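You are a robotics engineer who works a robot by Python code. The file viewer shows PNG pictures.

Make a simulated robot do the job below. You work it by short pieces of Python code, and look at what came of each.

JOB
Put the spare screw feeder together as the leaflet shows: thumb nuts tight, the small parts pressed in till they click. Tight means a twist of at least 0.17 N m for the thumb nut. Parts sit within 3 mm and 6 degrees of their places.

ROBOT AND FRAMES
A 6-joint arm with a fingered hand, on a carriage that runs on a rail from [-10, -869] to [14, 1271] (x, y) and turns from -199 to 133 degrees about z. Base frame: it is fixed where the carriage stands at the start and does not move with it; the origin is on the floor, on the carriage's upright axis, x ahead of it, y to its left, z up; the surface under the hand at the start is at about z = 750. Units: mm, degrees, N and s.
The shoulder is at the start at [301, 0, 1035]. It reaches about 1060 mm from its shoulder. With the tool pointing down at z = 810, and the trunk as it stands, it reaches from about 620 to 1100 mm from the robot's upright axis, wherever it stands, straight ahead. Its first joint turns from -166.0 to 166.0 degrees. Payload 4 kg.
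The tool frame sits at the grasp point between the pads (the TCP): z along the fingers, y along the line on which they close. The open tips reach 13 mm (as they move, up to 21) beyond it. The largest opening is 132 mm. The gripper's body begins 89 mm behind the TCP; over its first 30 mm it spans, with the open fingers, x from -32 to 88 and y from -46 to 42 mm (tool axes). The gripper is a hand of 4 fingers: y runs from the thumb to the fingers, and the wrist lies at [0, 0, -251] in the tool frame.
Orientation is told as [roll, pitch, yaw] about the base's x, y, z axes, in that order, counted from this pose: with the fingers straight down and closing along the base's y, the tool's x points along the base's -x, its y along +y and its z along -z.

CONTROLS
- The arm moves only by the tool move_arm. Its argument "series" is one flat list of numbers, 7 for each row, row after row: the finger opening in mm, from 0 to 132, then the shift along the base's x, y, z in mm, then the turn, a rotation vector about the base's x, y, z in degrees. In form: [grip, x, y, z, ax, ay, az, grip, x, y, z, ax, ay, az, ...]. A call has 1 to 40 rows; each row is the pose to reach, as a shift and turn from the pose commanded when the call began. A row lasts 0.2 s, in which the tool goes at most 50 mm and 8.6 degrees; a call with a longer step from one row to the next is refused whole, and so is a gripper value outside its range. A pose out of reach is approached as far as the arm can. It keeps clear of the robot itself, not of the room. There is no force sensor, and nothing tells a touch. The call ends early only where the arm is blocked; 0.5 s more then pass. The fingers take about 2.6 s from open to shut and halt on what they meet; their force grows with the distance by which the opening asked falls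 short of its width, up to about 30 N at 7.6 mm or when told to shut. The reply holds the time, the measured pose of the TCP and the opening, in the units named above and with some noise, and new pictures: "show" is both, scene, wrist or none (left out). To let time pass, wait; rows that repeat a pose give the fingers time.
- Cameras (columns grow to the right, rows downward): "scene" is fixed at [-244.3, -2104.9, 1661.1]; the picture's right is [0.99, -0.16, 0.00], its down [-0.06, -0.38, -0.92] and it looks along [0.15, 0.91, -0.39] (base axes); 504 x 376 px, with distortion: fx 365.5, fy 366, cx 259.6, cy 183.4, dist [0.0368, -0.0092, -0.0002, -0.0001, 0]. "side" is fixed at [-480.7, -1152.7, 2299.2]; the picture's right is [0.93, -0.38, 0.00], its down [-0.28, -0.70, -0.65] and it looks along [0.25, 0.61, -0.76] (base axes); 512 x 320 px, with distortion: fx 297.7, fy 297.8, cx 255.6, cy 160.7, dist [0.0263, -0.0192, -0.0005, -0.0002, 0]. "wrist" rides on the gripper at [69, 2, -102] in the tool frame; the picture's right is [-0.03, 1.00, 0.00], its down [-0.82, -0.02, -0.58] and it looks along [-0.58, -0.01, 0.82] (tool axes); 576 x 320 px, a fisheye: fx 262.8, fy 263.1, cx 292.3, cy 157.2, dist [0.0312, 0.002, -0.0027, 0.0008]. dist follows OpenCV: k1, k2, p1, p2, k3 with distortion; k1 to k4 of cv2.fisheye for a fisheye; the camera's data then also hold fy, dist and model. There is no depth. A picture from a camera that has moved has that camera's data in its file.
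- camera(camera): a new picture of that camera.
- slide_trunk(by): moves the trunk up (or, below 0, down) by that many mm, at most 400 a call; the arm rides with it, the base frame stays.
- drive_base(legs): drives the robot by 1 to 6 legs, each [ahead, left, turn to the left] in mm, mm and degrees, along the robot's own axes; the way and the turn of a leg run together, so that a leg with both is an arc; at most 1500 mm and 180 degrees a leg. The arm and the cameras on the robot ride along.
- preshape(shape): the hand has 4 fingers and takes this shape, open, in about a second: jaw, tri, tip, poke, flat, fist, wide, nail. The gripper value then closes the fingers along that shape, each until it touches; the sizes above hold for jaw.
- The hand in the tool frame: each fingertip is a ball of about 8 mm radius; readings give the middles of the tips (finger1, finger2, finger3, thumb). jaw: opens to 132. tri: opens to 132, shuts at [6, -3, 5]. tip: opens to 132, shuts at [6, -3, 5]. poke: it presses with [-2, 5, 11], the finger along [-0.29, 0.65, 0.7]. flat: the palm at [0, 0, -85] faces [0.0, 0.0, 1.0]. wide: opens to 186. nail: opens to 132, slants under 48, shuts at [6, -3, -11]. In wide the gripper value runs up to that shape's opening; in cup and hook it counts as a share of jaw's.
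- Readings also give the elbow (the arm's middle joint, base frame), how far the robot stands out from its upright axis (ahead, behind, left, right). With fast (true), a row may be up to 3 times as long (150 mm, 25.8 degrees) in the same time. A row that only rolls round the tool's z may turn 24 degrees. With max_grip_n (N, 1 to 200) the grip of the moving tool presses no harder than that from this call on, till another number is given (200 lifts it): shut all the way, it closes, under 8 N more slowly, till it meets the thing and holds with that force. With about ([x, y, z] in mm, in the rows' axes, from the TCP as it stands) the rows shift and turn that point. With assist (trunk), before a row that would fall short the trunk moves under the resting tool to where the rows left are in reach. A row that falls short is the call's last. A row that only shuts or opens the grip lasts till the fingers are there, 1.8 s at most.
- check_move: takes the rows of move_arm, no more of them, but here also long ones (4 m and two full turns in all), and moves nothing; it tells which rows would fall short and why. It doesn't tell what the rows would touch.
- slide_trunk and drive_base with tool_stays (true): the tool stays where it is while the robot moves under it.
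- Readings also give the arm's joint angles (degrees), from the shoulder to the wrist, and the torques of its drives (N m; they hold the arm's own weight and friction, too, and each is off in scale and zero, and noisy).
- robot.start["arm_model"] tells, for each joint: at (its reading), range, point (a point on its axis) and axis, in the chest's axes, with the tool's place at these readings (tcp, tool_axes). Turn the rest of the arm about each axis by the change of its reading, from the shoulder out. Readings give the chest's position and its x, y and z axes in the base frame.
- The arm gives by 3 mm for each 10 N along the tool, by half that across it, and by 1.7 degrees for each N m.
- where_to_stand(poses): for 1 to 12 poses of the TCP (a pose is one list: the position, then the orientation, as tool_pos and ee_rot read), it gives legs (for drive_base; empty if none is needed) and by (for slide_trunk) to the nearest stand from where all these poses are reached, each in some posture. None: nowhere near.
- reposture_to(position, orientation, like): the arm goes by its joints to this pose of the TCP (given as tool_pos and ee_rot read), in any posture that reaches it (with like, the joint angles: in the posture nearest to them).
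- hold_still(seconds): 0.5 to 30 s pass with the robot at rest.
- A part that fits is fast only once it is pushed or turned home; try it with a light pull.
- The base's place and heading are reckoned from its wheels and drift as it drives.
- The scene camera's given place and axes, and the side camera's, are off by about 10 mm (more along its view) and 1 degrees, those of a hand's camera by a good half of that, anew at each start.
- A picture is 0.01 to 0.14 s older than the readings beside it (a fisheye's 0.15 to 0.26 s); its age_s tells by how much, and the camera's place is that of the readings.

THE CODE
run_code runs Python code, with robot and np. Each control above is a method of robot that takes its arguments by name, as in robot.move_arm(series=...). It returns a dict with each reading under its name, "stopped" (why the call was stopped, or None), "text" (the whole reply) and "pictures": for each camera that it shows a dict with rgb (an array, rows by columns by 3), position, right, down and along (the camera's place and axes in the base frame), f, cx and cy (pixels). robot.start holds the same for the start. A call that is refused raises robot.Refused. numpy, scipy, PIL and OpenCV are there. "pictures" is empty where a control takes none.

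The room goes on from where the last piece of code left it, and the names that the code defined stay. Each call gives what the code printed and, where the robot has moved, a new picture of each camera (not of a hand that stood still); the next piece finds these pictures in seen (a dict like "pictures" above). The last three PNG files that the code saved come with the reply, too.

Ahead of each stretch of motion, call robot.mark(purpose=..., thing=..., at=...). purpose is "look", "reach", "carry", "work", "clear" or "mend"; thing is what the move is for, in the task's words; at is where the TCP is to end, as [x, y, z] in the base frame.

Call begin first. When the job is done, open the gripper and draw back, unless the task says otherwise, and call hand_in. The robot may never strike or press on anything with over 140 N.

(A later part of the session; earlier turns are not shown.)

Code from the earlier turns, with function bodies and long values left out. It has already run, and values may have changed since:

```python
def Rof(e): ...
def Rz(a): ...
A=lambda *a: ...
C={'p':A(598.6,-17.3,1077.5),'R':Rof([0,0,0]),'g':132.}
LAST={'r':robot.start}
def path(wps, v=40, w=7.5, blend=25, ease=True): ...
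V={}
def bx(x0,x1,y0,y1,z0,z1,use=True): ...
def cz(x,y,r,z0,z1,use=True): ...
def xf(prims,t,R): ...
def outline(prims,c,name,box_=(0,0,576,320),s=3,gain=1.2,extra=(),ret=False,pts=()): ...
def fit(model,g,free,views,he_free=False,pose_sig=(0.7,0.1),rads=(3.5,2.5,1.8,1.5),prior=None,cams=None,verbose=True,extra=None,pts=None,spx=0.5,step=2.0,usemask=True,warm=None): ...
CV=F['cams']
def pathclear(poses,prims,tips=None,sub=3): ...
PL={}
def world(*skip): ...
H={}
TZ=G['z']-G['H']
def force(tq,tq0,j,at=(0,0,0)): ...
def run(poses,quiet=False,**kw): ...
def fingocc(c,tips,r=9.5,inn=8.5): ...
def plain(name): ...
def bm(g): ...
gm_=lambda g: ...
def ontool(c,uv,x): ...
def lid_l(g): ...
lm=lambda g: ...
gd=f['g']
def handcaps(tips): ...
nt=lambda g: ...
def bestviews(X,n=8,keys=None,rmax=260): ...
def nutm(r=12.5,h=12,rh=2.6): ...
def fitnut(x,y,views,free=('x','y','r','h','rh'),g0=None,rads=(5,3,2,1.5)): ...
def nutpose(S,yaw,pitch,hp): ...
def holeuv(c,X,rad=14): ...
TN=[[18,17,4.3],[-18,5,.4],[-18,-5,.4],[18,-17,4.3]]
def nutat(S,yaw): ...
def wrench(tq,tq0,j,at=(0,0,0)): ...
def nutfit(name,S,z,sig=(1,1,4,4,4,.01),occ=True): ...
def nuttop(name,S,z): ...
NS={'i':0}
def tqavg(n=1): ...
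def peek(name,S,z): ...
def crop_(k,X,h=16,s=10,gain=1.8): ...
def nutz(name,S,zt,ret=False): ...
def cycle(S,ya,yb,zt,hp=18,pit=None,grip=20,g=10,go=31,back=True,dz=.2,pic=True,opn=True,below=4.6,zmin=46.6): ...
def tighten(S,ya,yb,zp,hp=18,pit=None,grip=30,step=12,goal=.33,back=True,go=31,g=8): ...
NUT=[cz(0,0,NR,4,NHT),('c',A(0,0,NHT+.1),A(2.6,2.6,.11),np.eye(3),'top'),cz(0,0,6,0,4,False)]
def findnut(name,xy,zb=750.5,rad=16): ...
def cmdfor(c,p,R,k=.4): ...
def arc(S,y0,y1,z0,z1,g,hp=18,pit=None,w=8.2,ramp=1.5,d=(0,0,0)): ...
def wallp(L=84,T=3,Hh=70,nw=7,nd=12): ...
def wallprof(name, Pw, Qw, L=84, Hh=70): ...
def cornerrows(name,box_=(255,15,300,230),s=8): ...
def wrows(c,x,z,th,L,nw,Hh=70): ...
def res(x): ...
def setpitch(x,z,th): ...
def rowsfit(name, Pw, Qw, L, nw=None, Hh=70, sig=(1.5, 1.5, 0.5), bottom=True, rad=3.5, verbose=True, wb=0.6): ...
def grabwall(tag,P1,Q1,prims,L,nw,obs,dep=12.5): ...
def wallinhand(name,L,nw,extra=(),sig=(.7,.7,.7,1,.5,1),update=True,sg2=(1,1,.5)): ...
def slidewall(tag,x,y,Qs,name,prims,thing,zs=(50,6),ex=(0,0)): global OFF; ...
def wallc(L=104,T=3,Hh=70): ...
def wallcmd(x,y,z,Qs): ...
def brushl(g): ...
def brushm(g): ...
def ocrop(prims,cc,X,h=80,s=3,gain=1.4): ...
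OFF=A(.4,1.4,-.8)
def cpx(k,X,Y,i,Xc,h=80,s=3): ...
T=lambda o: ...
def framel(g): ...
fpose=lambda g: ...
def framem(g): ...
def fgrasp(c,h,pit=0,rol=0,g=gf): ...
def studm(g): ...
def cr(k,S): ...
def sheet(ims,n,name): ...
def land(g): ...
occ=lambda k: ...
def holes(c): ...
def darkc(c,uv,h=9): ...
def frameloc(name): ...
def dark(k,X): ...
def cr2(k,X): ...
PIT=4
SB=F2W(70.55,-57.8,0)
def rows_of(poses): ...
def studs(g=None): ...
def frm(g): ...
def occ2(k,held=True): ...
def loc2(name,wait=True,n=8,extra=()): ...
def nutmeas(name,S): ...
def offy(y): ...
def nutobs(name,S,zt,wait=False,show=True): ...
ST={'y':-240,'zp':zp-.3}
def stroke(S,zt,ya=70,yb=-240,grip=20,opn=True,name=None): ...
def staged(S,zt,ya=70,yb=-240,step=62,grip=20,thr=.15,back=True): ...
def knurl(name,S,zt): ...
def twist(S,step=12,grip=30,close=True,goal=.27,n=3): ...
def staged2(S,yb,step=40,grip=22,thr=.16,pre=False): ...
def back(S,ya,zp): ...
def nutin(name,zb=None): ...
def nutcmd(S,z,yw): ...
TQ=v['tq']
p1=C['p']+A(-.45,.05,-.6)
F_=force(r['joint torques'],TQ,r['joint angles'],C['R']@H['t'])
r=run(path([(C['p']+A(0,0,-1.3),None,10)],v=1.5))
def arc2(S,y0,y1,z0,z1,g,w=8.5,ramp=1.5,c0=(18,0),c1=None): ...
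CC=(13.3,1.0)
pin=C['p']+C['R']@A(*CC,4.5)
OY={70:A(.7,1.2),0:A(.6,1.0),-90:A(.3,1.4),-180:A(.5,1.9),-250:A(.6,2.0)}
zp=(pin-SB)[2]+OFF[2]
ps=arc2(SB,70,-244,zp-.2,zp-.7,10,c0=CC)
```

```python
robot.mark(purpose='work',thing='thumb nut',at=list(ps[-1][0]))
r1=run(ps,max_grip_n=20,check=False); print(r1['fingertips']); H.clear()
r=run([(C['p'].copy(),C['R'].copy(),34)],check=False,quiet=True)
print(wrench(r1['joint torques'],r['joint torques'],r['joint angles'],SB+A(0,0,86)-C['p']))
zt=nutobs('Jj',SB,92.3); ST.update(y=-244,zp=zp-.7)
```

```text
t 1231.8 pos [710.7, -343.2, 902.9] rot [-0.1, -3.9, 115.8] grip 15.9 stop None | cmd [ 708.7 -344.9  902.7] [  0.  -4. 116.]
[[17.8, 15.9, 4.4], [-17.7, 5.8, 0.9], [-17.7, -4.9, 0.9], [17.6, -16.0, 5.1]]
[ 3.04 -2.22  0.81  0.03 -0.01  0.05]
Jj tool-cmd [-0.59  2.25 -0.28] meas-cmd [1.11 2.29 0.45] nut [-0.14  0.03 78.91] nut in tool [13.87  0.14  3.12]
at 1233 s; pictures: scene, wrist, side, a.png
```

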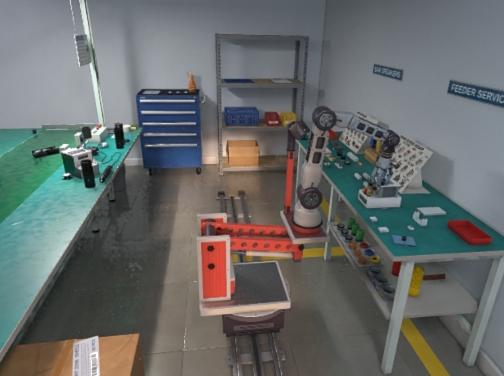

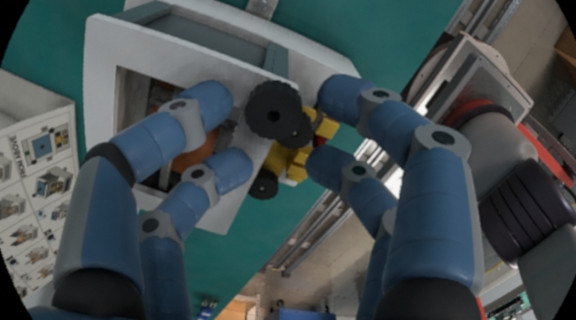

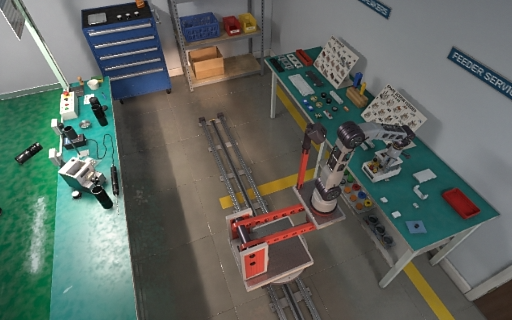

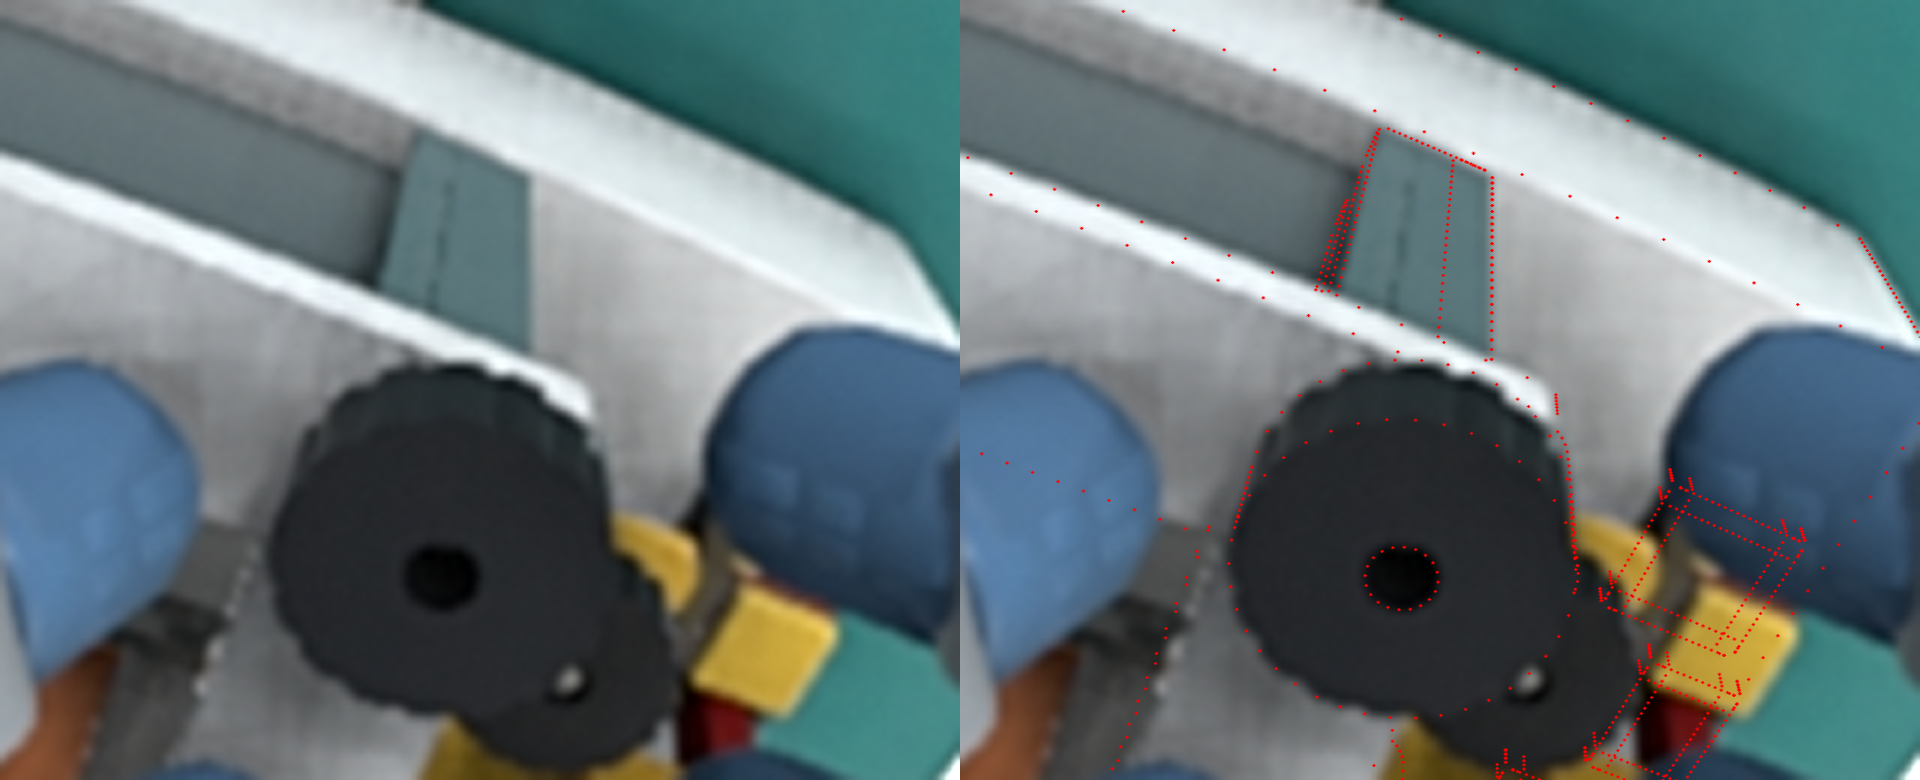

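```python
def stroke(S,zt,ya=70,yb=-244,grip=20,c0=(18,0)):
    zp=max(zt-4.6,87.6); dz=min(.8*(ya-yb)/360,zp-87.1)
    run(arc2(S,ST['y'],ya,ST['zp'],zp,34,c0=c0,c1=(18,0)),quiet=True,check=False); tq0=LAST['r']['joint torques']
    r=run([(C['p'].copy(),C['R'].copy(),10)]+arc2(S,ya,yb,zp,zp-dz,10),quiet=True,check=False,max_grip_n=grip); ST.update(y=yb,zp=zp-dz,tq0=tq0); r1=r
    r=run([(C['p'].copy(),C['R'].copy(),34)],quiet=True,check=False)
    w_=wrench(r1['joint torques'],r['joint torques'],r['joint angles'],S+A(0,0,zp)-C['p']); print('t',r['t'],'F',w_[:3].round(1),'Mz %.2f'%w_[5],'j7',r1['joint torques'][6],r['joint torques'][6],r1['fingertips'][::3])
    NS['i']+=1; return nutobs('K%d'%NS['i'],S,zt-.7),w_
c0=CC
for i in range(3):
    z0=zt; zt,w_=stroke(SB,zt,c0=c0); c0=(18,0)
    if abs(w_[5])>.12 or np.linalg.norm(w_[:3])>9 or (i==1 and zt>92.9): break
```

```text
t 1252.2 F [ 3.3  0.9 -0.8] Mz -0.04 j7 0.01 -0.01 [[18.0, 17.4, 4.9], [17.6, -16.3, 4.6]]
K38 tool-cmd [ 0.1   1.63 -0.36] meas-cmd [ 0.57  1.12 -0.84] nut [ 0.03  0.1  78.24] nut in tool [17.88 -0.81  5.27]
t 1271.0 F [ 2.2  3.7 -0.5] Mz -0.06 j7 -0.03 -0.01 [[18.3, 16.9, 4.6], [17.7, -17.7, 4.7]]
K39 tool-cmd [-0.09  1.39 -0.24] meas-cmd [ 0.37  1.92 -0.37] nut [-0.18  0.06 77.76] nut in tool [17.69 -0.83  5.17]
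t 1289.9 F [ 3.3 -3.8 -1.3] Mz 0.03 j7 0.06 0.0 [[17.9, 17.0, 4.5], [18.5, -17.4, 4.8]]
K40 tool-cmd [-0.19  1.88 -0.19] meas-cmd [ 1.07  2.22 -1.53] nut [-0.2   0.01 76.91] nut in tool [18.25 -0.61  5.97]
at 1290 s; pictures: scene, wrist, side, a.png
```

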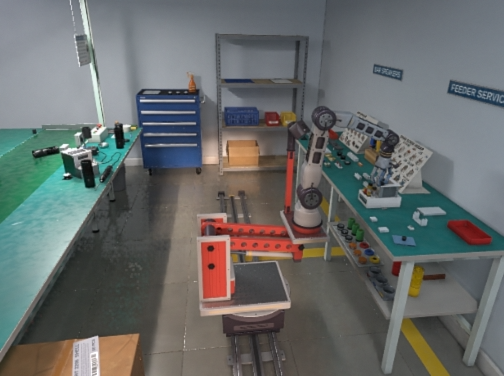

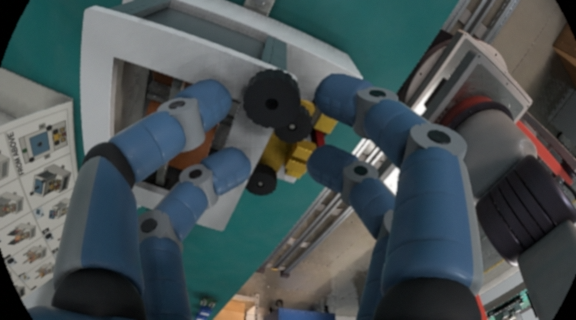

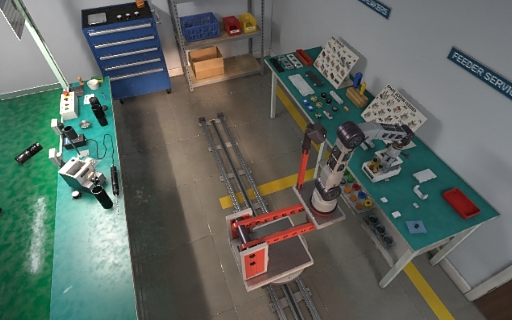

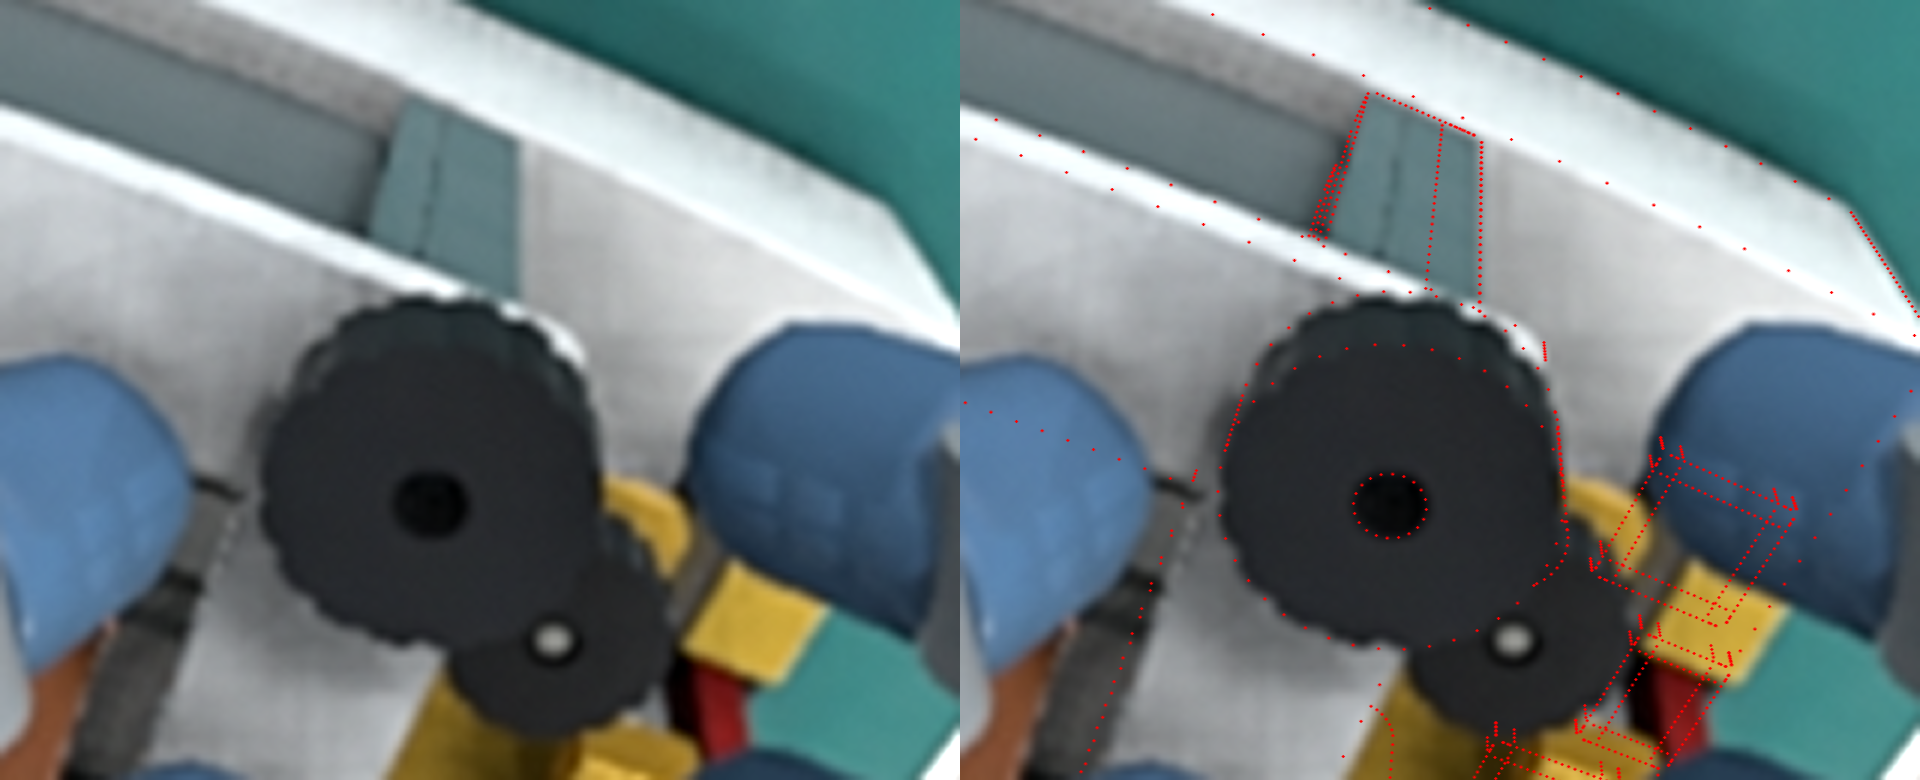

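```python
for k in OY: OY[k]=OY[k]-A(.4,0)*(k<-100)
back(SB,74,87.3)
if not staged2(SB,-130,step=204,grip=22,pre=True): print(staged2(SB,-250,step=40,grip=22))
```

```text
-130 j7 0.09 lag 0.11 j6 0.20 [ 1.6  2.8 -1. ] [[17.1, 17.4, 5.1], [18.4, -17.5, 4.4]]
-170 j7 0.17 lag -0.11 j6 0.25 [ 1.2  2.2 -1.5] [[18.3, 15.6, 5.1], [17.8, -18.0, 5.1]]
True
at 1306 s; pictures: scene, wrist, side
```

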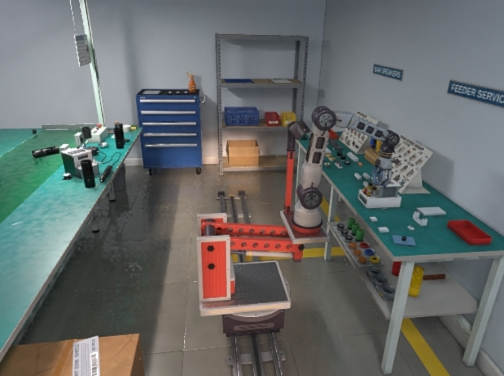

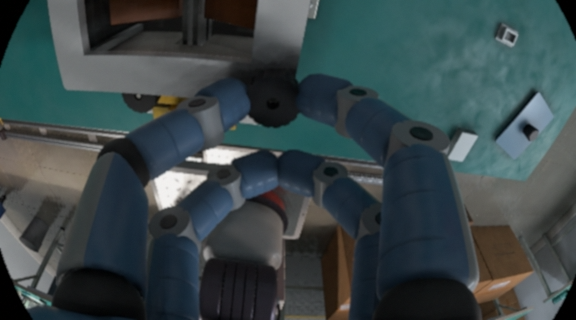

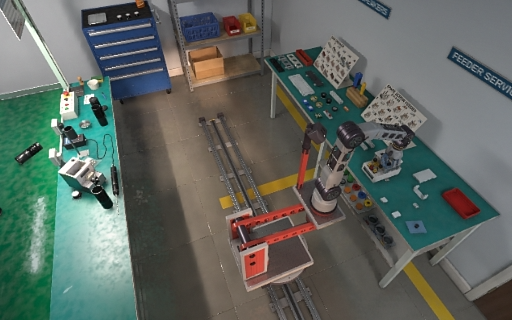

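```python
print(staged2(SB,-250,step=20,grip=30,thr=.31))
```

```text
-190 j7 0.14 lag 0.30 j6 0.40 [ 1.4  0.9 -2. ] [[18.3, 15.6, 5.1], [17.8, -18.0, 5.1]]
-210 j7 0.13 lag 0.40 j6 0.27 [-0.2  3.6 -1.9] [[18.3, 15.6, 5.1], [16.8, -17.4, 5.4]]
-230 j7 0.20 lag 0.21 j6 0.64 [ 1.1  1.1 -1.2] [[18.3, 15.6, 5.1], [16.8, -17.4, 5.4]]
-250 j7 0.27 lag 0.50 j6 -0.04 [ 0.5  1.9 -1.9] [[18.3, 15.6, 5.1], [17.2, -17.6, 4.6]]
False
at 1311 s; pictures: scene, wrist, side
```

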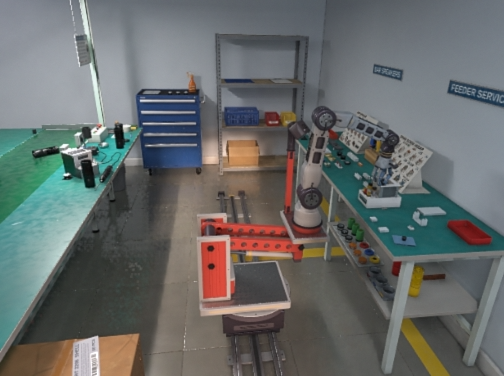

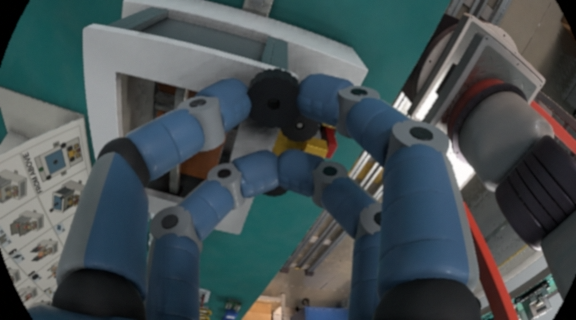

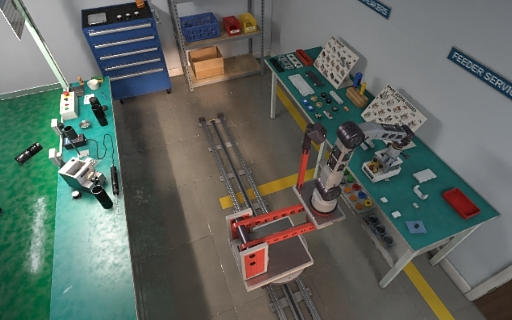

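```python
ps=arc2(SB,-250,-262,ST['zp'],ST['zp'],8,ramp=1); t=robot.check_move(series=rows_of(ps))['text']; print(t[:100])
if t.startswith('every'): staged2(SB,-262,step=12,grip=30,thr=.5)
r1=LAST['r']; r=run([(C['p'].copy(),C['R'].copy(),34)],check=False,quiet=True)
print(wrench(r1['joint torques'],r['joint torques'],r['joint angles'],SB+A(0,0,86)-C['p']),r1['joint torques'],r['joint torques'],r['joint angles'])
zt=nutobs('Jk',SB,90.2)
```

```text
every row is in reach
fingertips at the last pose, as now bent (base frame): [[699.0, -358.0, 897.0]
-262 j7 0.23 lag -0.09 j6 0.51 [ 1.5 -0.4 -1.6] [[18.3, 15.6, 5.1], [19.4, -15.6, 5.0]]
[ 0.98 -8.54 -3.29  0.02  0.    0.23] [-3.43, -12.69, 0.22, -5.99, 2.07, 0.51, 0.22] [0.27, -11.11, 0.28, -5.41, 0.03, 0.08, -0.01] [3.7, 0.1, 0.0, 112.1, 4.3, 68.9, 167.1]
Jk tool-cmd [ 0.58  2.18 -0.38] meas-cmd [ 1.    1.61 -1.63] nut [ 0.06  0.19 76.02] nut in tool [18.13  0.13  6.84]
at 1314 s; pictures: scene, wrist, side, a.png
```

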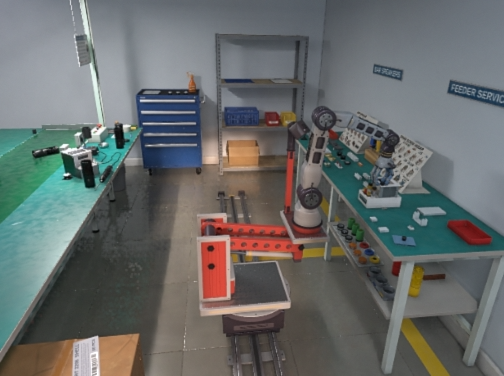

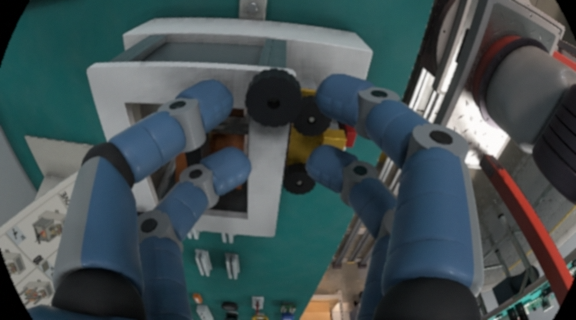

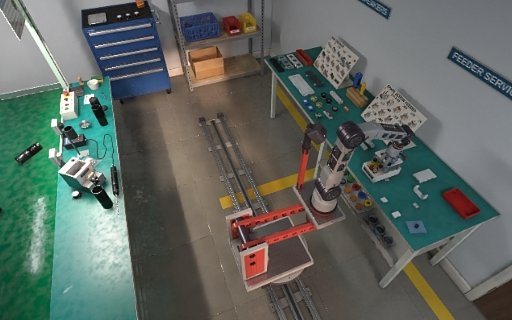

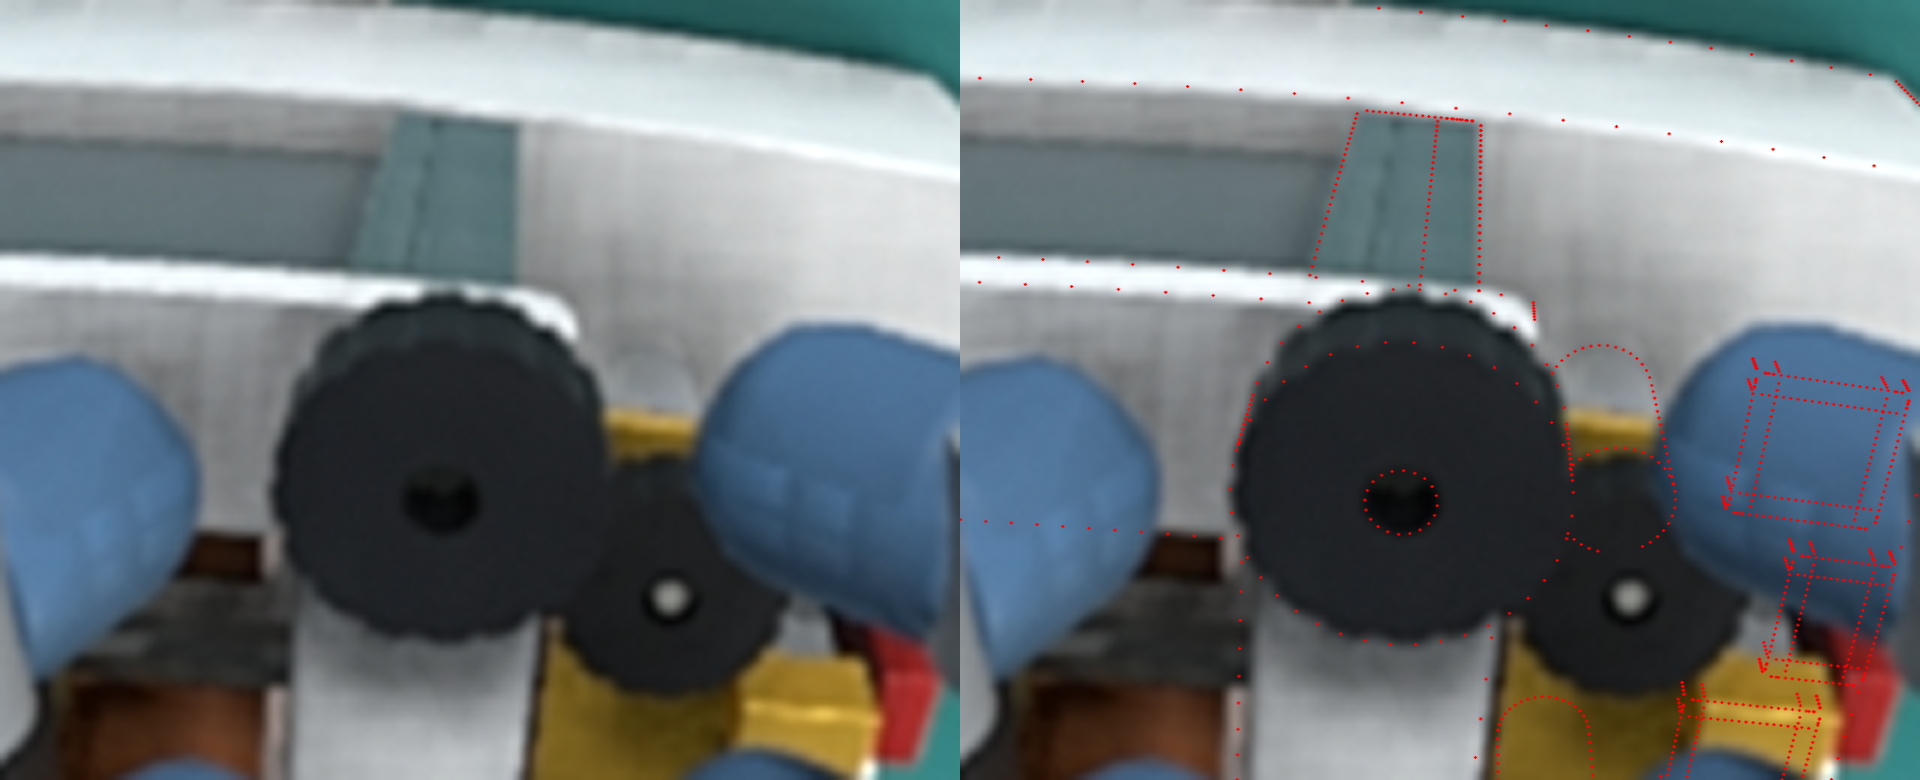

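```python
back(SB,-200,86.8)
twist(SB,step=12,n=4,goal=.30)
```

```text
-212 j7 0.17 lag 0.09 F [ 4.5  1.3 -2.6] Mz 0.12 [[17.6, 17.9], [17.0, -16.9]]
-224 j7 0.30 lag 0.51 F [ 2.7  2.  -2.5] Mz 0.24 [[17.6, 17.9], [15.6, -15.9]]
-236 j7 0.24 lag 0.62 F [-5.1 10.4 -0.1] Mz 0.21 [[17.6, 17.9], [17.8, -15.8]]
-248 j7 0.28 lag 0.22 F [-5.4 15.   0.2] Mz 0.27 [[17.8, 16.5], [16.8, -15.8]]
at 1321 s; pictures: scene, wrist, side
```

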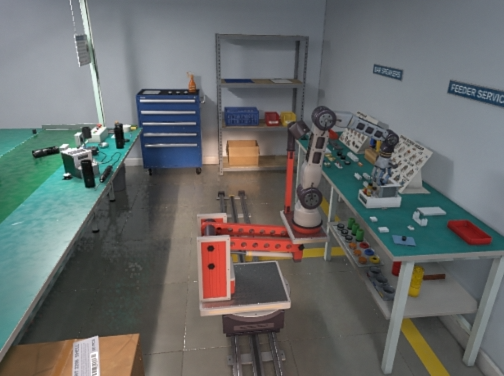

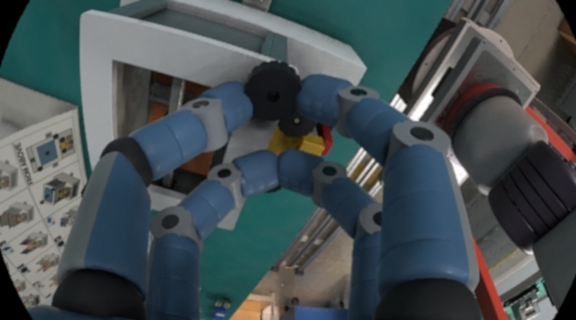

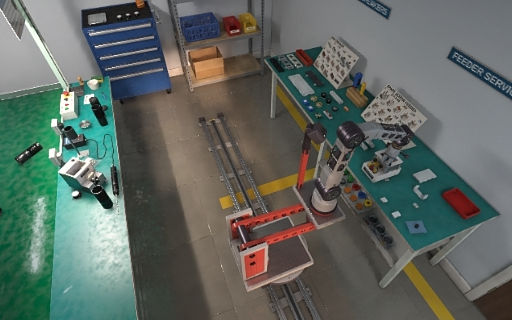

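```python
r1=LAST['r']; robot.mark(purpose='clear',thing='thumb nut',at=list(C['p']+A(0,0,35)))
r=run([(C['p'].copy(),C['R'].copy(),34)],check=False,quiet=True)
print(wrench(r1['joint torques'],r['joint torques'],r['joint angles'],SB+A(0,0,86)-C['p']),r1['joint torques'],r['joint torques'])
zt=nutobs('Jl',SB,90.2); print(knurl('Jk',SB,90.3),knurl('Jl',SB,90.3))
PL['nutD']=xf(NUT,SB+A(0,0,75.8),np.eye(3))
LP=A(gd['x'],gd['y'],TZ+8)
bl=[k for d,k in bestviews(LP,40)]; print(bestviews(LP,40))
def cr3(k):
    im=ocrop([],CV[k],LP,h=60,s=3,gain=1.4) if False else crop_(k,LP,h=62,s=3,gain=1.4); return im
sheet([cr3(k) for k in bl[:20]],5,'b.png')
```

```text
[-4.96 15.42 -0.11 -0.06  0.02  0.25] [7.76, -11.61, 0.13, -7.17, -3.28, -1.56, 0.27] [0.05, -11.0, 0.23, -5.34, 0.02, 0.11, 0.01]
Jl tool-cmd [0.36 1.81 0.29] meas-cmd [ 1.85  1.22 -0.53] nut [-0.04  0.11 76.34] nut in tool [17.8  -0.08  6.78]
[(np.float64(0.171), 16, np.float64(5.0)), (np.float64(0.164), 15, np.float64(-2.1))] [(np.float64(0.134), 16, np.float64(-5.6)), (np.float64(0.133), 15, np.float64(10.6))]
[(147, 'Sb'), (152, 'Sd'), (155, 'Sc'), (165, 'Se'), (179, 'Sa'), (190, 'Ob'), (190, 'Oc'), (206, 'Oa'), (240, 'Rm'), (241, 'Ro'), (241, 'Rp'), (246, 'Rn'), (247, 'Rc'), (248, 'Rb'), (261, 'Ra'), (267, 'Nb'), (267, 'Nc'), (277, 'Na'), (317, 'Bc'), (318, 'Bb'), (331, 'Ba'), (342, 'Xa'), (493, 'Uh'), (510, 'Nq'), (519, 'Ta'), (524, 'Sg'), (528, 'Sf'), (529, 'Di'), (529, 'Si'), (530, 'Dh'), (532, 'Tc'), (532, 'Td'), (533, 'Dg'), (535, 'Bf'), (535, 'Bg'), (537, 'Be'), (542, 'Bd'), (544, 'Gd'), (545, 'Th'), (546, 'Ci')]
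at 1323 s; pictures: scene, wrist, side, a.png, b.png
```

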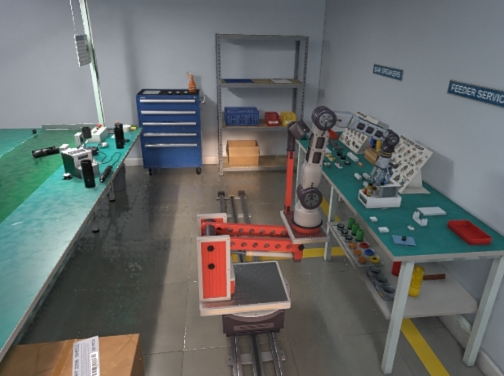

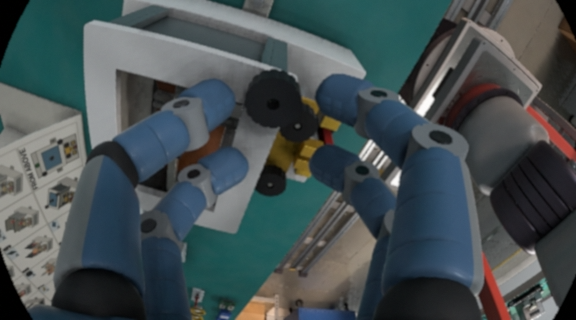

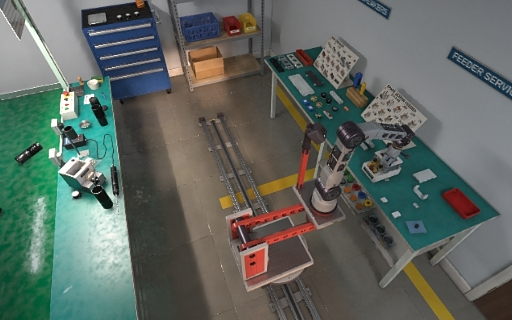

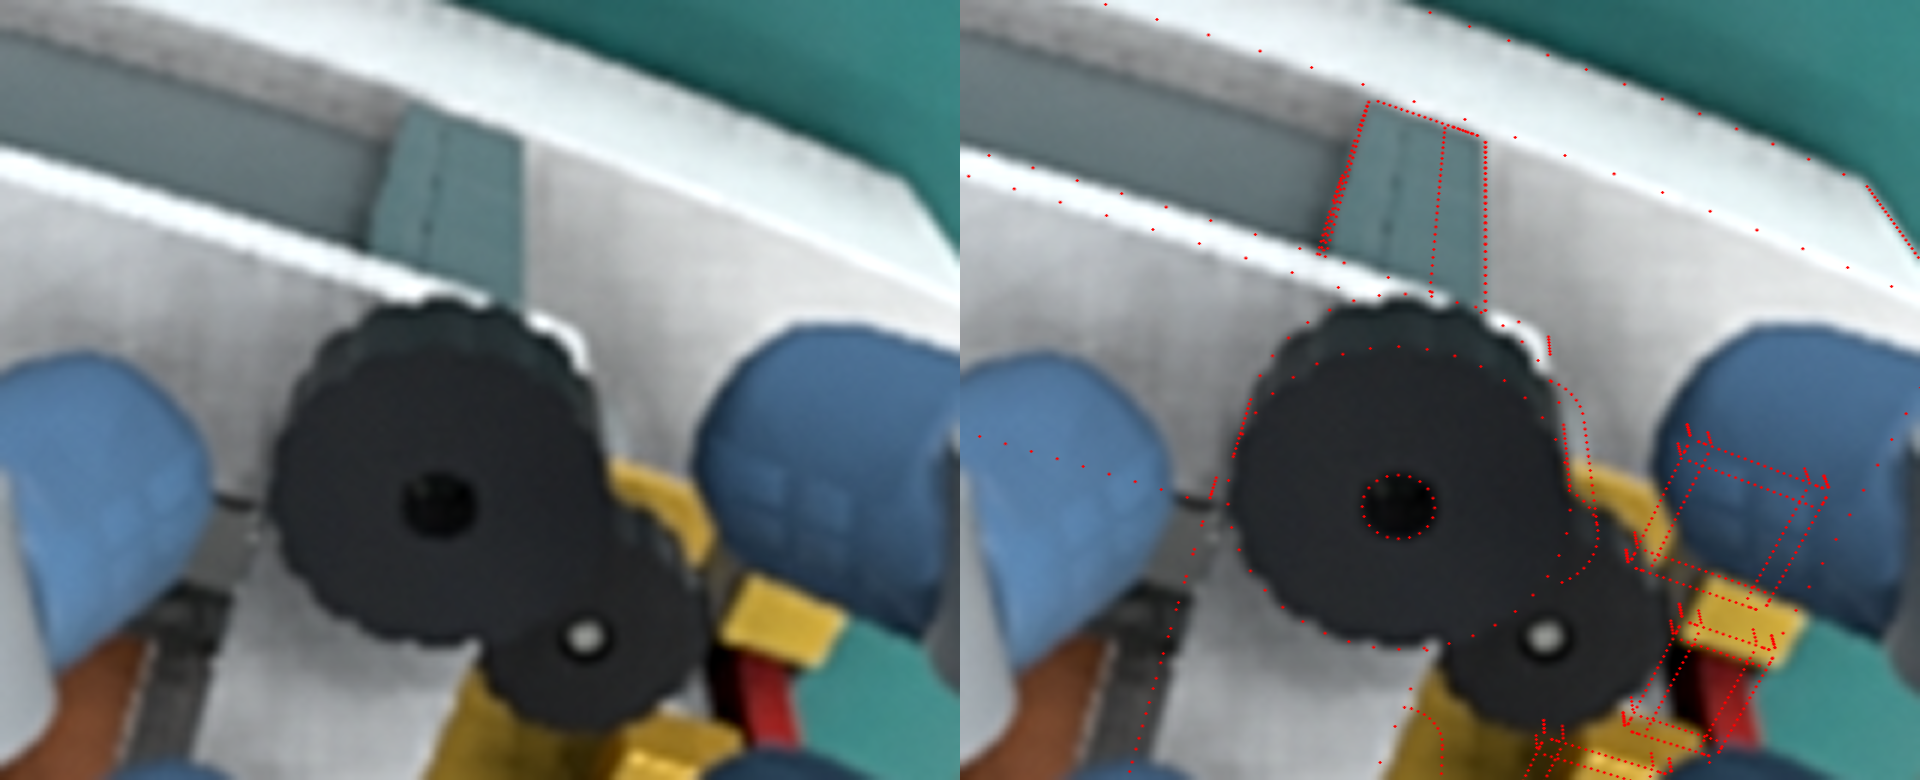

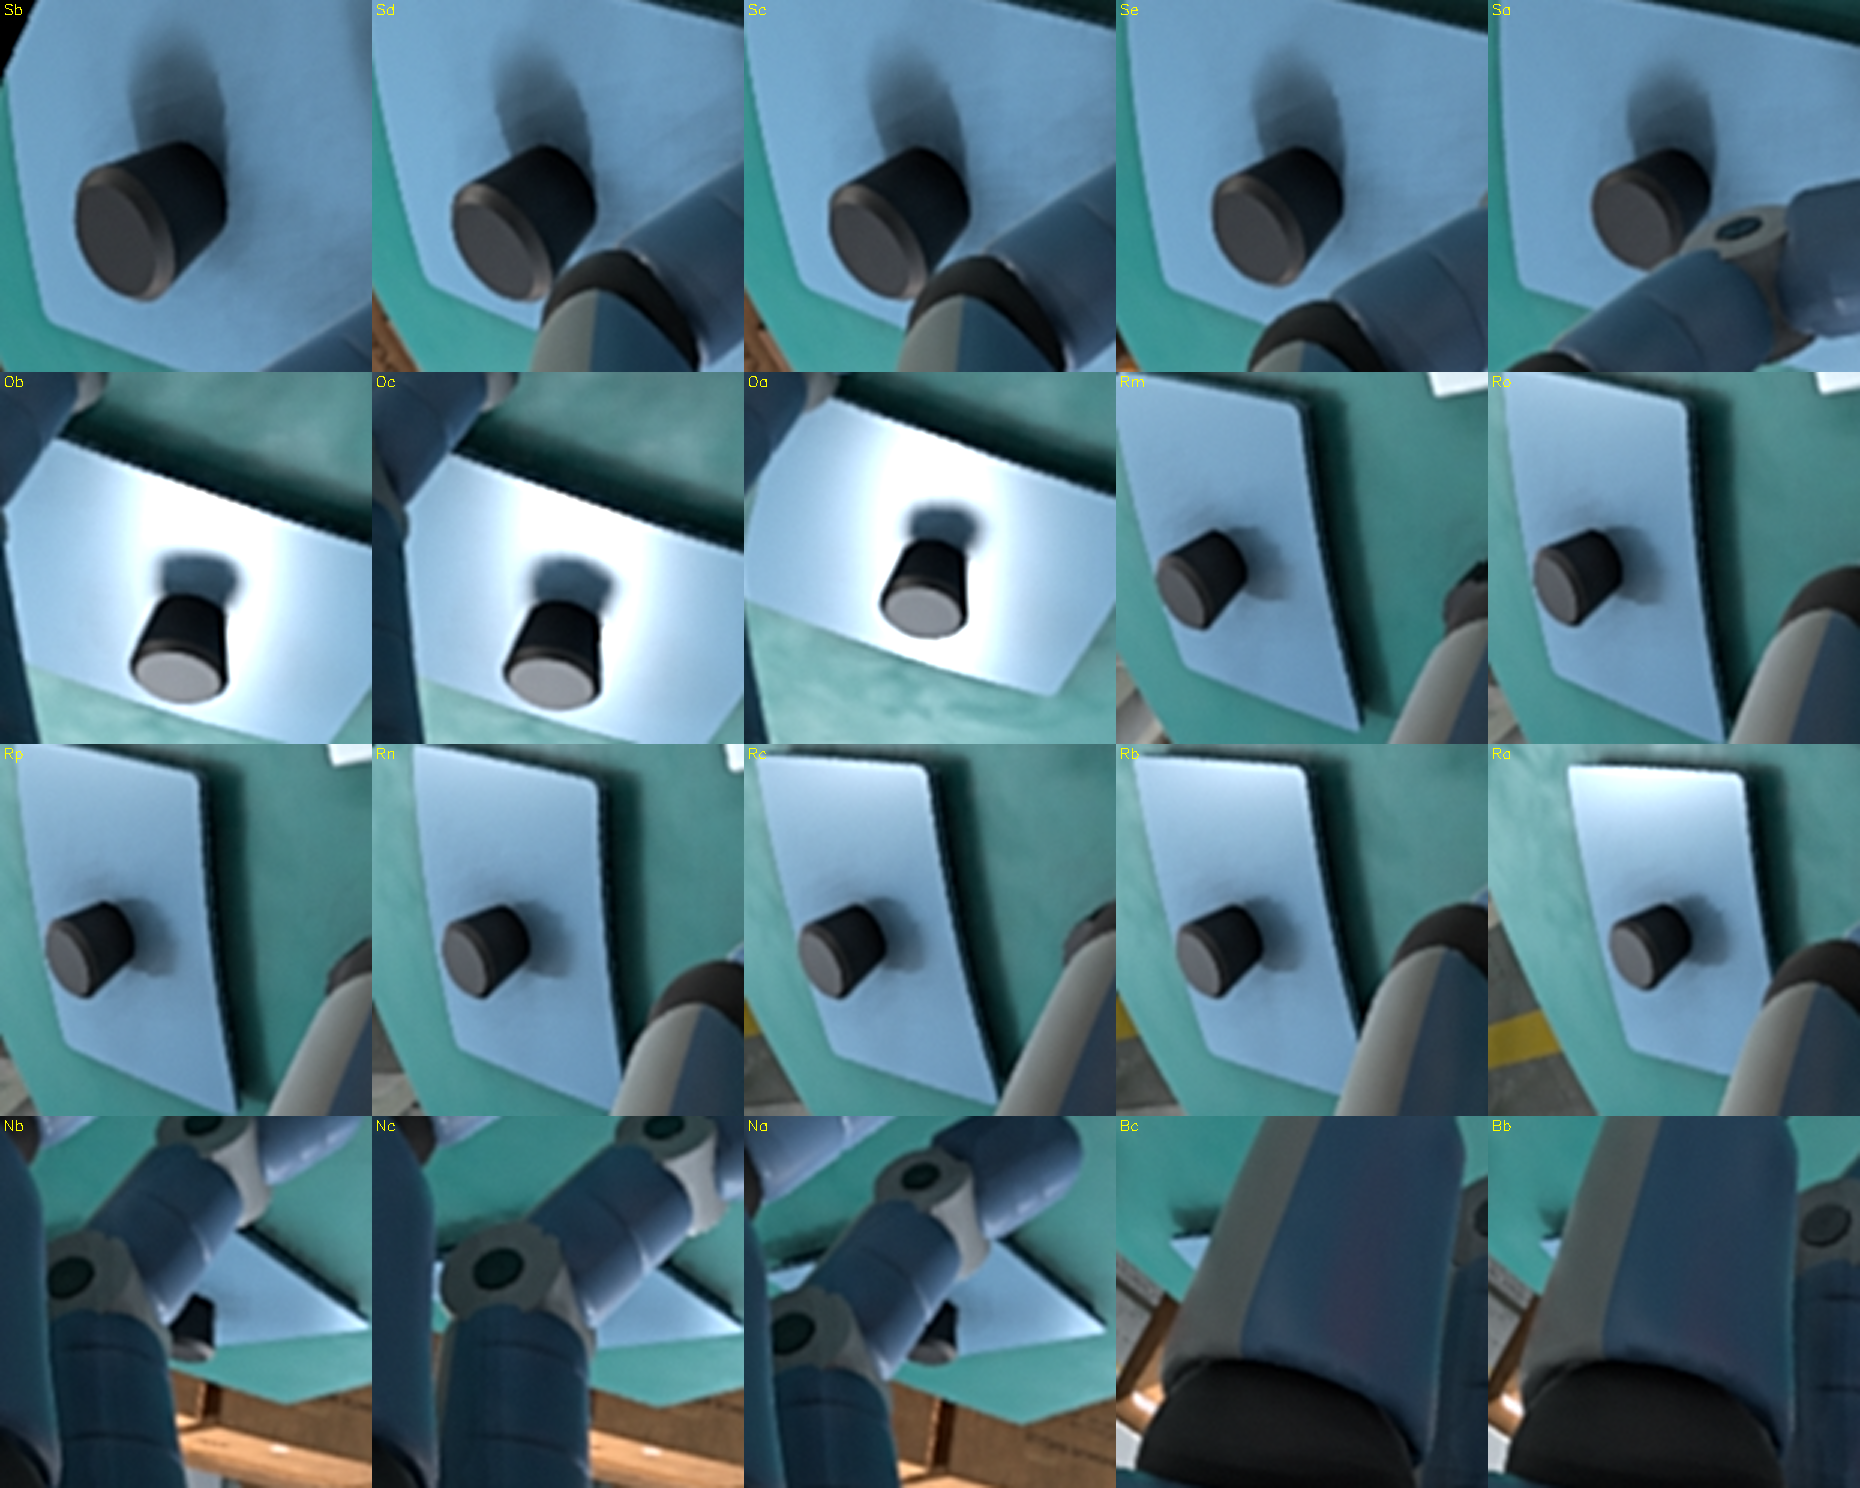

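```python
KP=A(gd['x'],gd['y'],750.4+20.3); YL=-172
pL,RL=nutpose(KP,YL,-PIT,18)
robot.mark(purpose='reach',thing='lid',at=list(pL))
p0=C['p'].copy(); ph=pL+A(0,0,45)-OFF+RL@A(10,0,0)*A(1,1,0)
wp=[(p0+A(0,0,32),None,34),(p0*.55+ph*.45+A(0,0,62),Rof([0,-PIT,-212]),32),(ph+A(0,12,28),Rof([0,-PIT,-178]),30),(ph,RL,30)]
ps=path(wp,v=34,w=8,blend=12); pcl=pathclear(ps[1:],world()); print(len(ps),pcl); assert pcl[0]>3
r=run(ps); v,c=plain('La')
def lidl(g):
    a,b=g['a'],g['b']; z1=g['z1']
    return [bx(-a,a,-b,b,z1-g['tp'],z1),('c',A(0,0,g['kh']-2),A(g['kr'],g['kr'],.6),np.eye(3),True),cz(0,0,g['kr']-1.6,z1,g['kh'],False),bx(-44.3,44.3,-34,34,0,z1-g['tp'],False)]
def lidm(g): return xf(lidl(g),A(g['x'],g['y'],750.4),Rz(g['yaw']))
gd2=dict(gd,tp=3)
f=fit(lidm,gd2,['x','y','yaw','a','b','z1','tp','kr','kh'],['La','Sa','Sb','Se','Oa','Ob','Rm','Rn','Rb','Ra'],rads=(4,3,2,1.5),step=1.5,extra=lambda k:fingocc(CV[k],V[k]['tips']),prior=dict(tp=1.5))
gd2=f['g']; c=CV['La']=f['cams']['La']; outline(lidm(gd2),c,'a.png',s=3)
```

```text
16 (np.float64(5.1), 'row', 0, 'of', 15, 'prim', array([ 714., -355.,  895.]), 'hand', array([ 18., -25.,   5.]))
t 1326.1 pos [664.2, -715.0, 822.2] rot [0.1, -3.8, -172.2] grip 30.0 stop None | cmd [ 663.2 -716.   822. ] [   0.   -4. -172.]
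x=671.72(0.25) y=-714.06(0.36) yaw=-19.23(0.07) a=47.85(0.12) b=37.85(0.11) z1=8.21(0.39) tp=0.01(0.10) kr=8.92(0.06) kh=27.80(0.36)
   La 125 med 0.16 [-0.59 -0.19  0.38 -0.01  0.03 -0.  ]
   Sa 157 med 0.08 [-0.05 -0.52  0.15  0.   -0.    0.01]
   Sb 114 med 0.09 [ 0.2   0.01 -0.04  0.   -0.02 -0.  ]
   Se 144 med 0.1 [-0.34 -0.04  0.28  0.   -0.    0.  ]
   Oa 154 med 0.13 [-0.25 -0.2  -0.25  0.03 -0.    0.01]
   Ob 138 med 0.11 [-0.2   0.05 -0.32  0.03  0.01  0.01]
   Rm 171 med 0.07 [ 0.63  0.02  0.04 -0.   -0.    0.04]
   Rn 182 med 0.09 [-0.1   0.52 -0.49  0.03 -0.   -0.02]
   Rb 165 med 0.08 [ 0.37  0.39  0.18 -0.03 -0.01  0.02]
   Ra 169 med 0.09 [ 0.32 -0.06  0.08 -0.01 -0.01  0.01]
at 1327 s; pictures: scene, wrist, side, a.png
```

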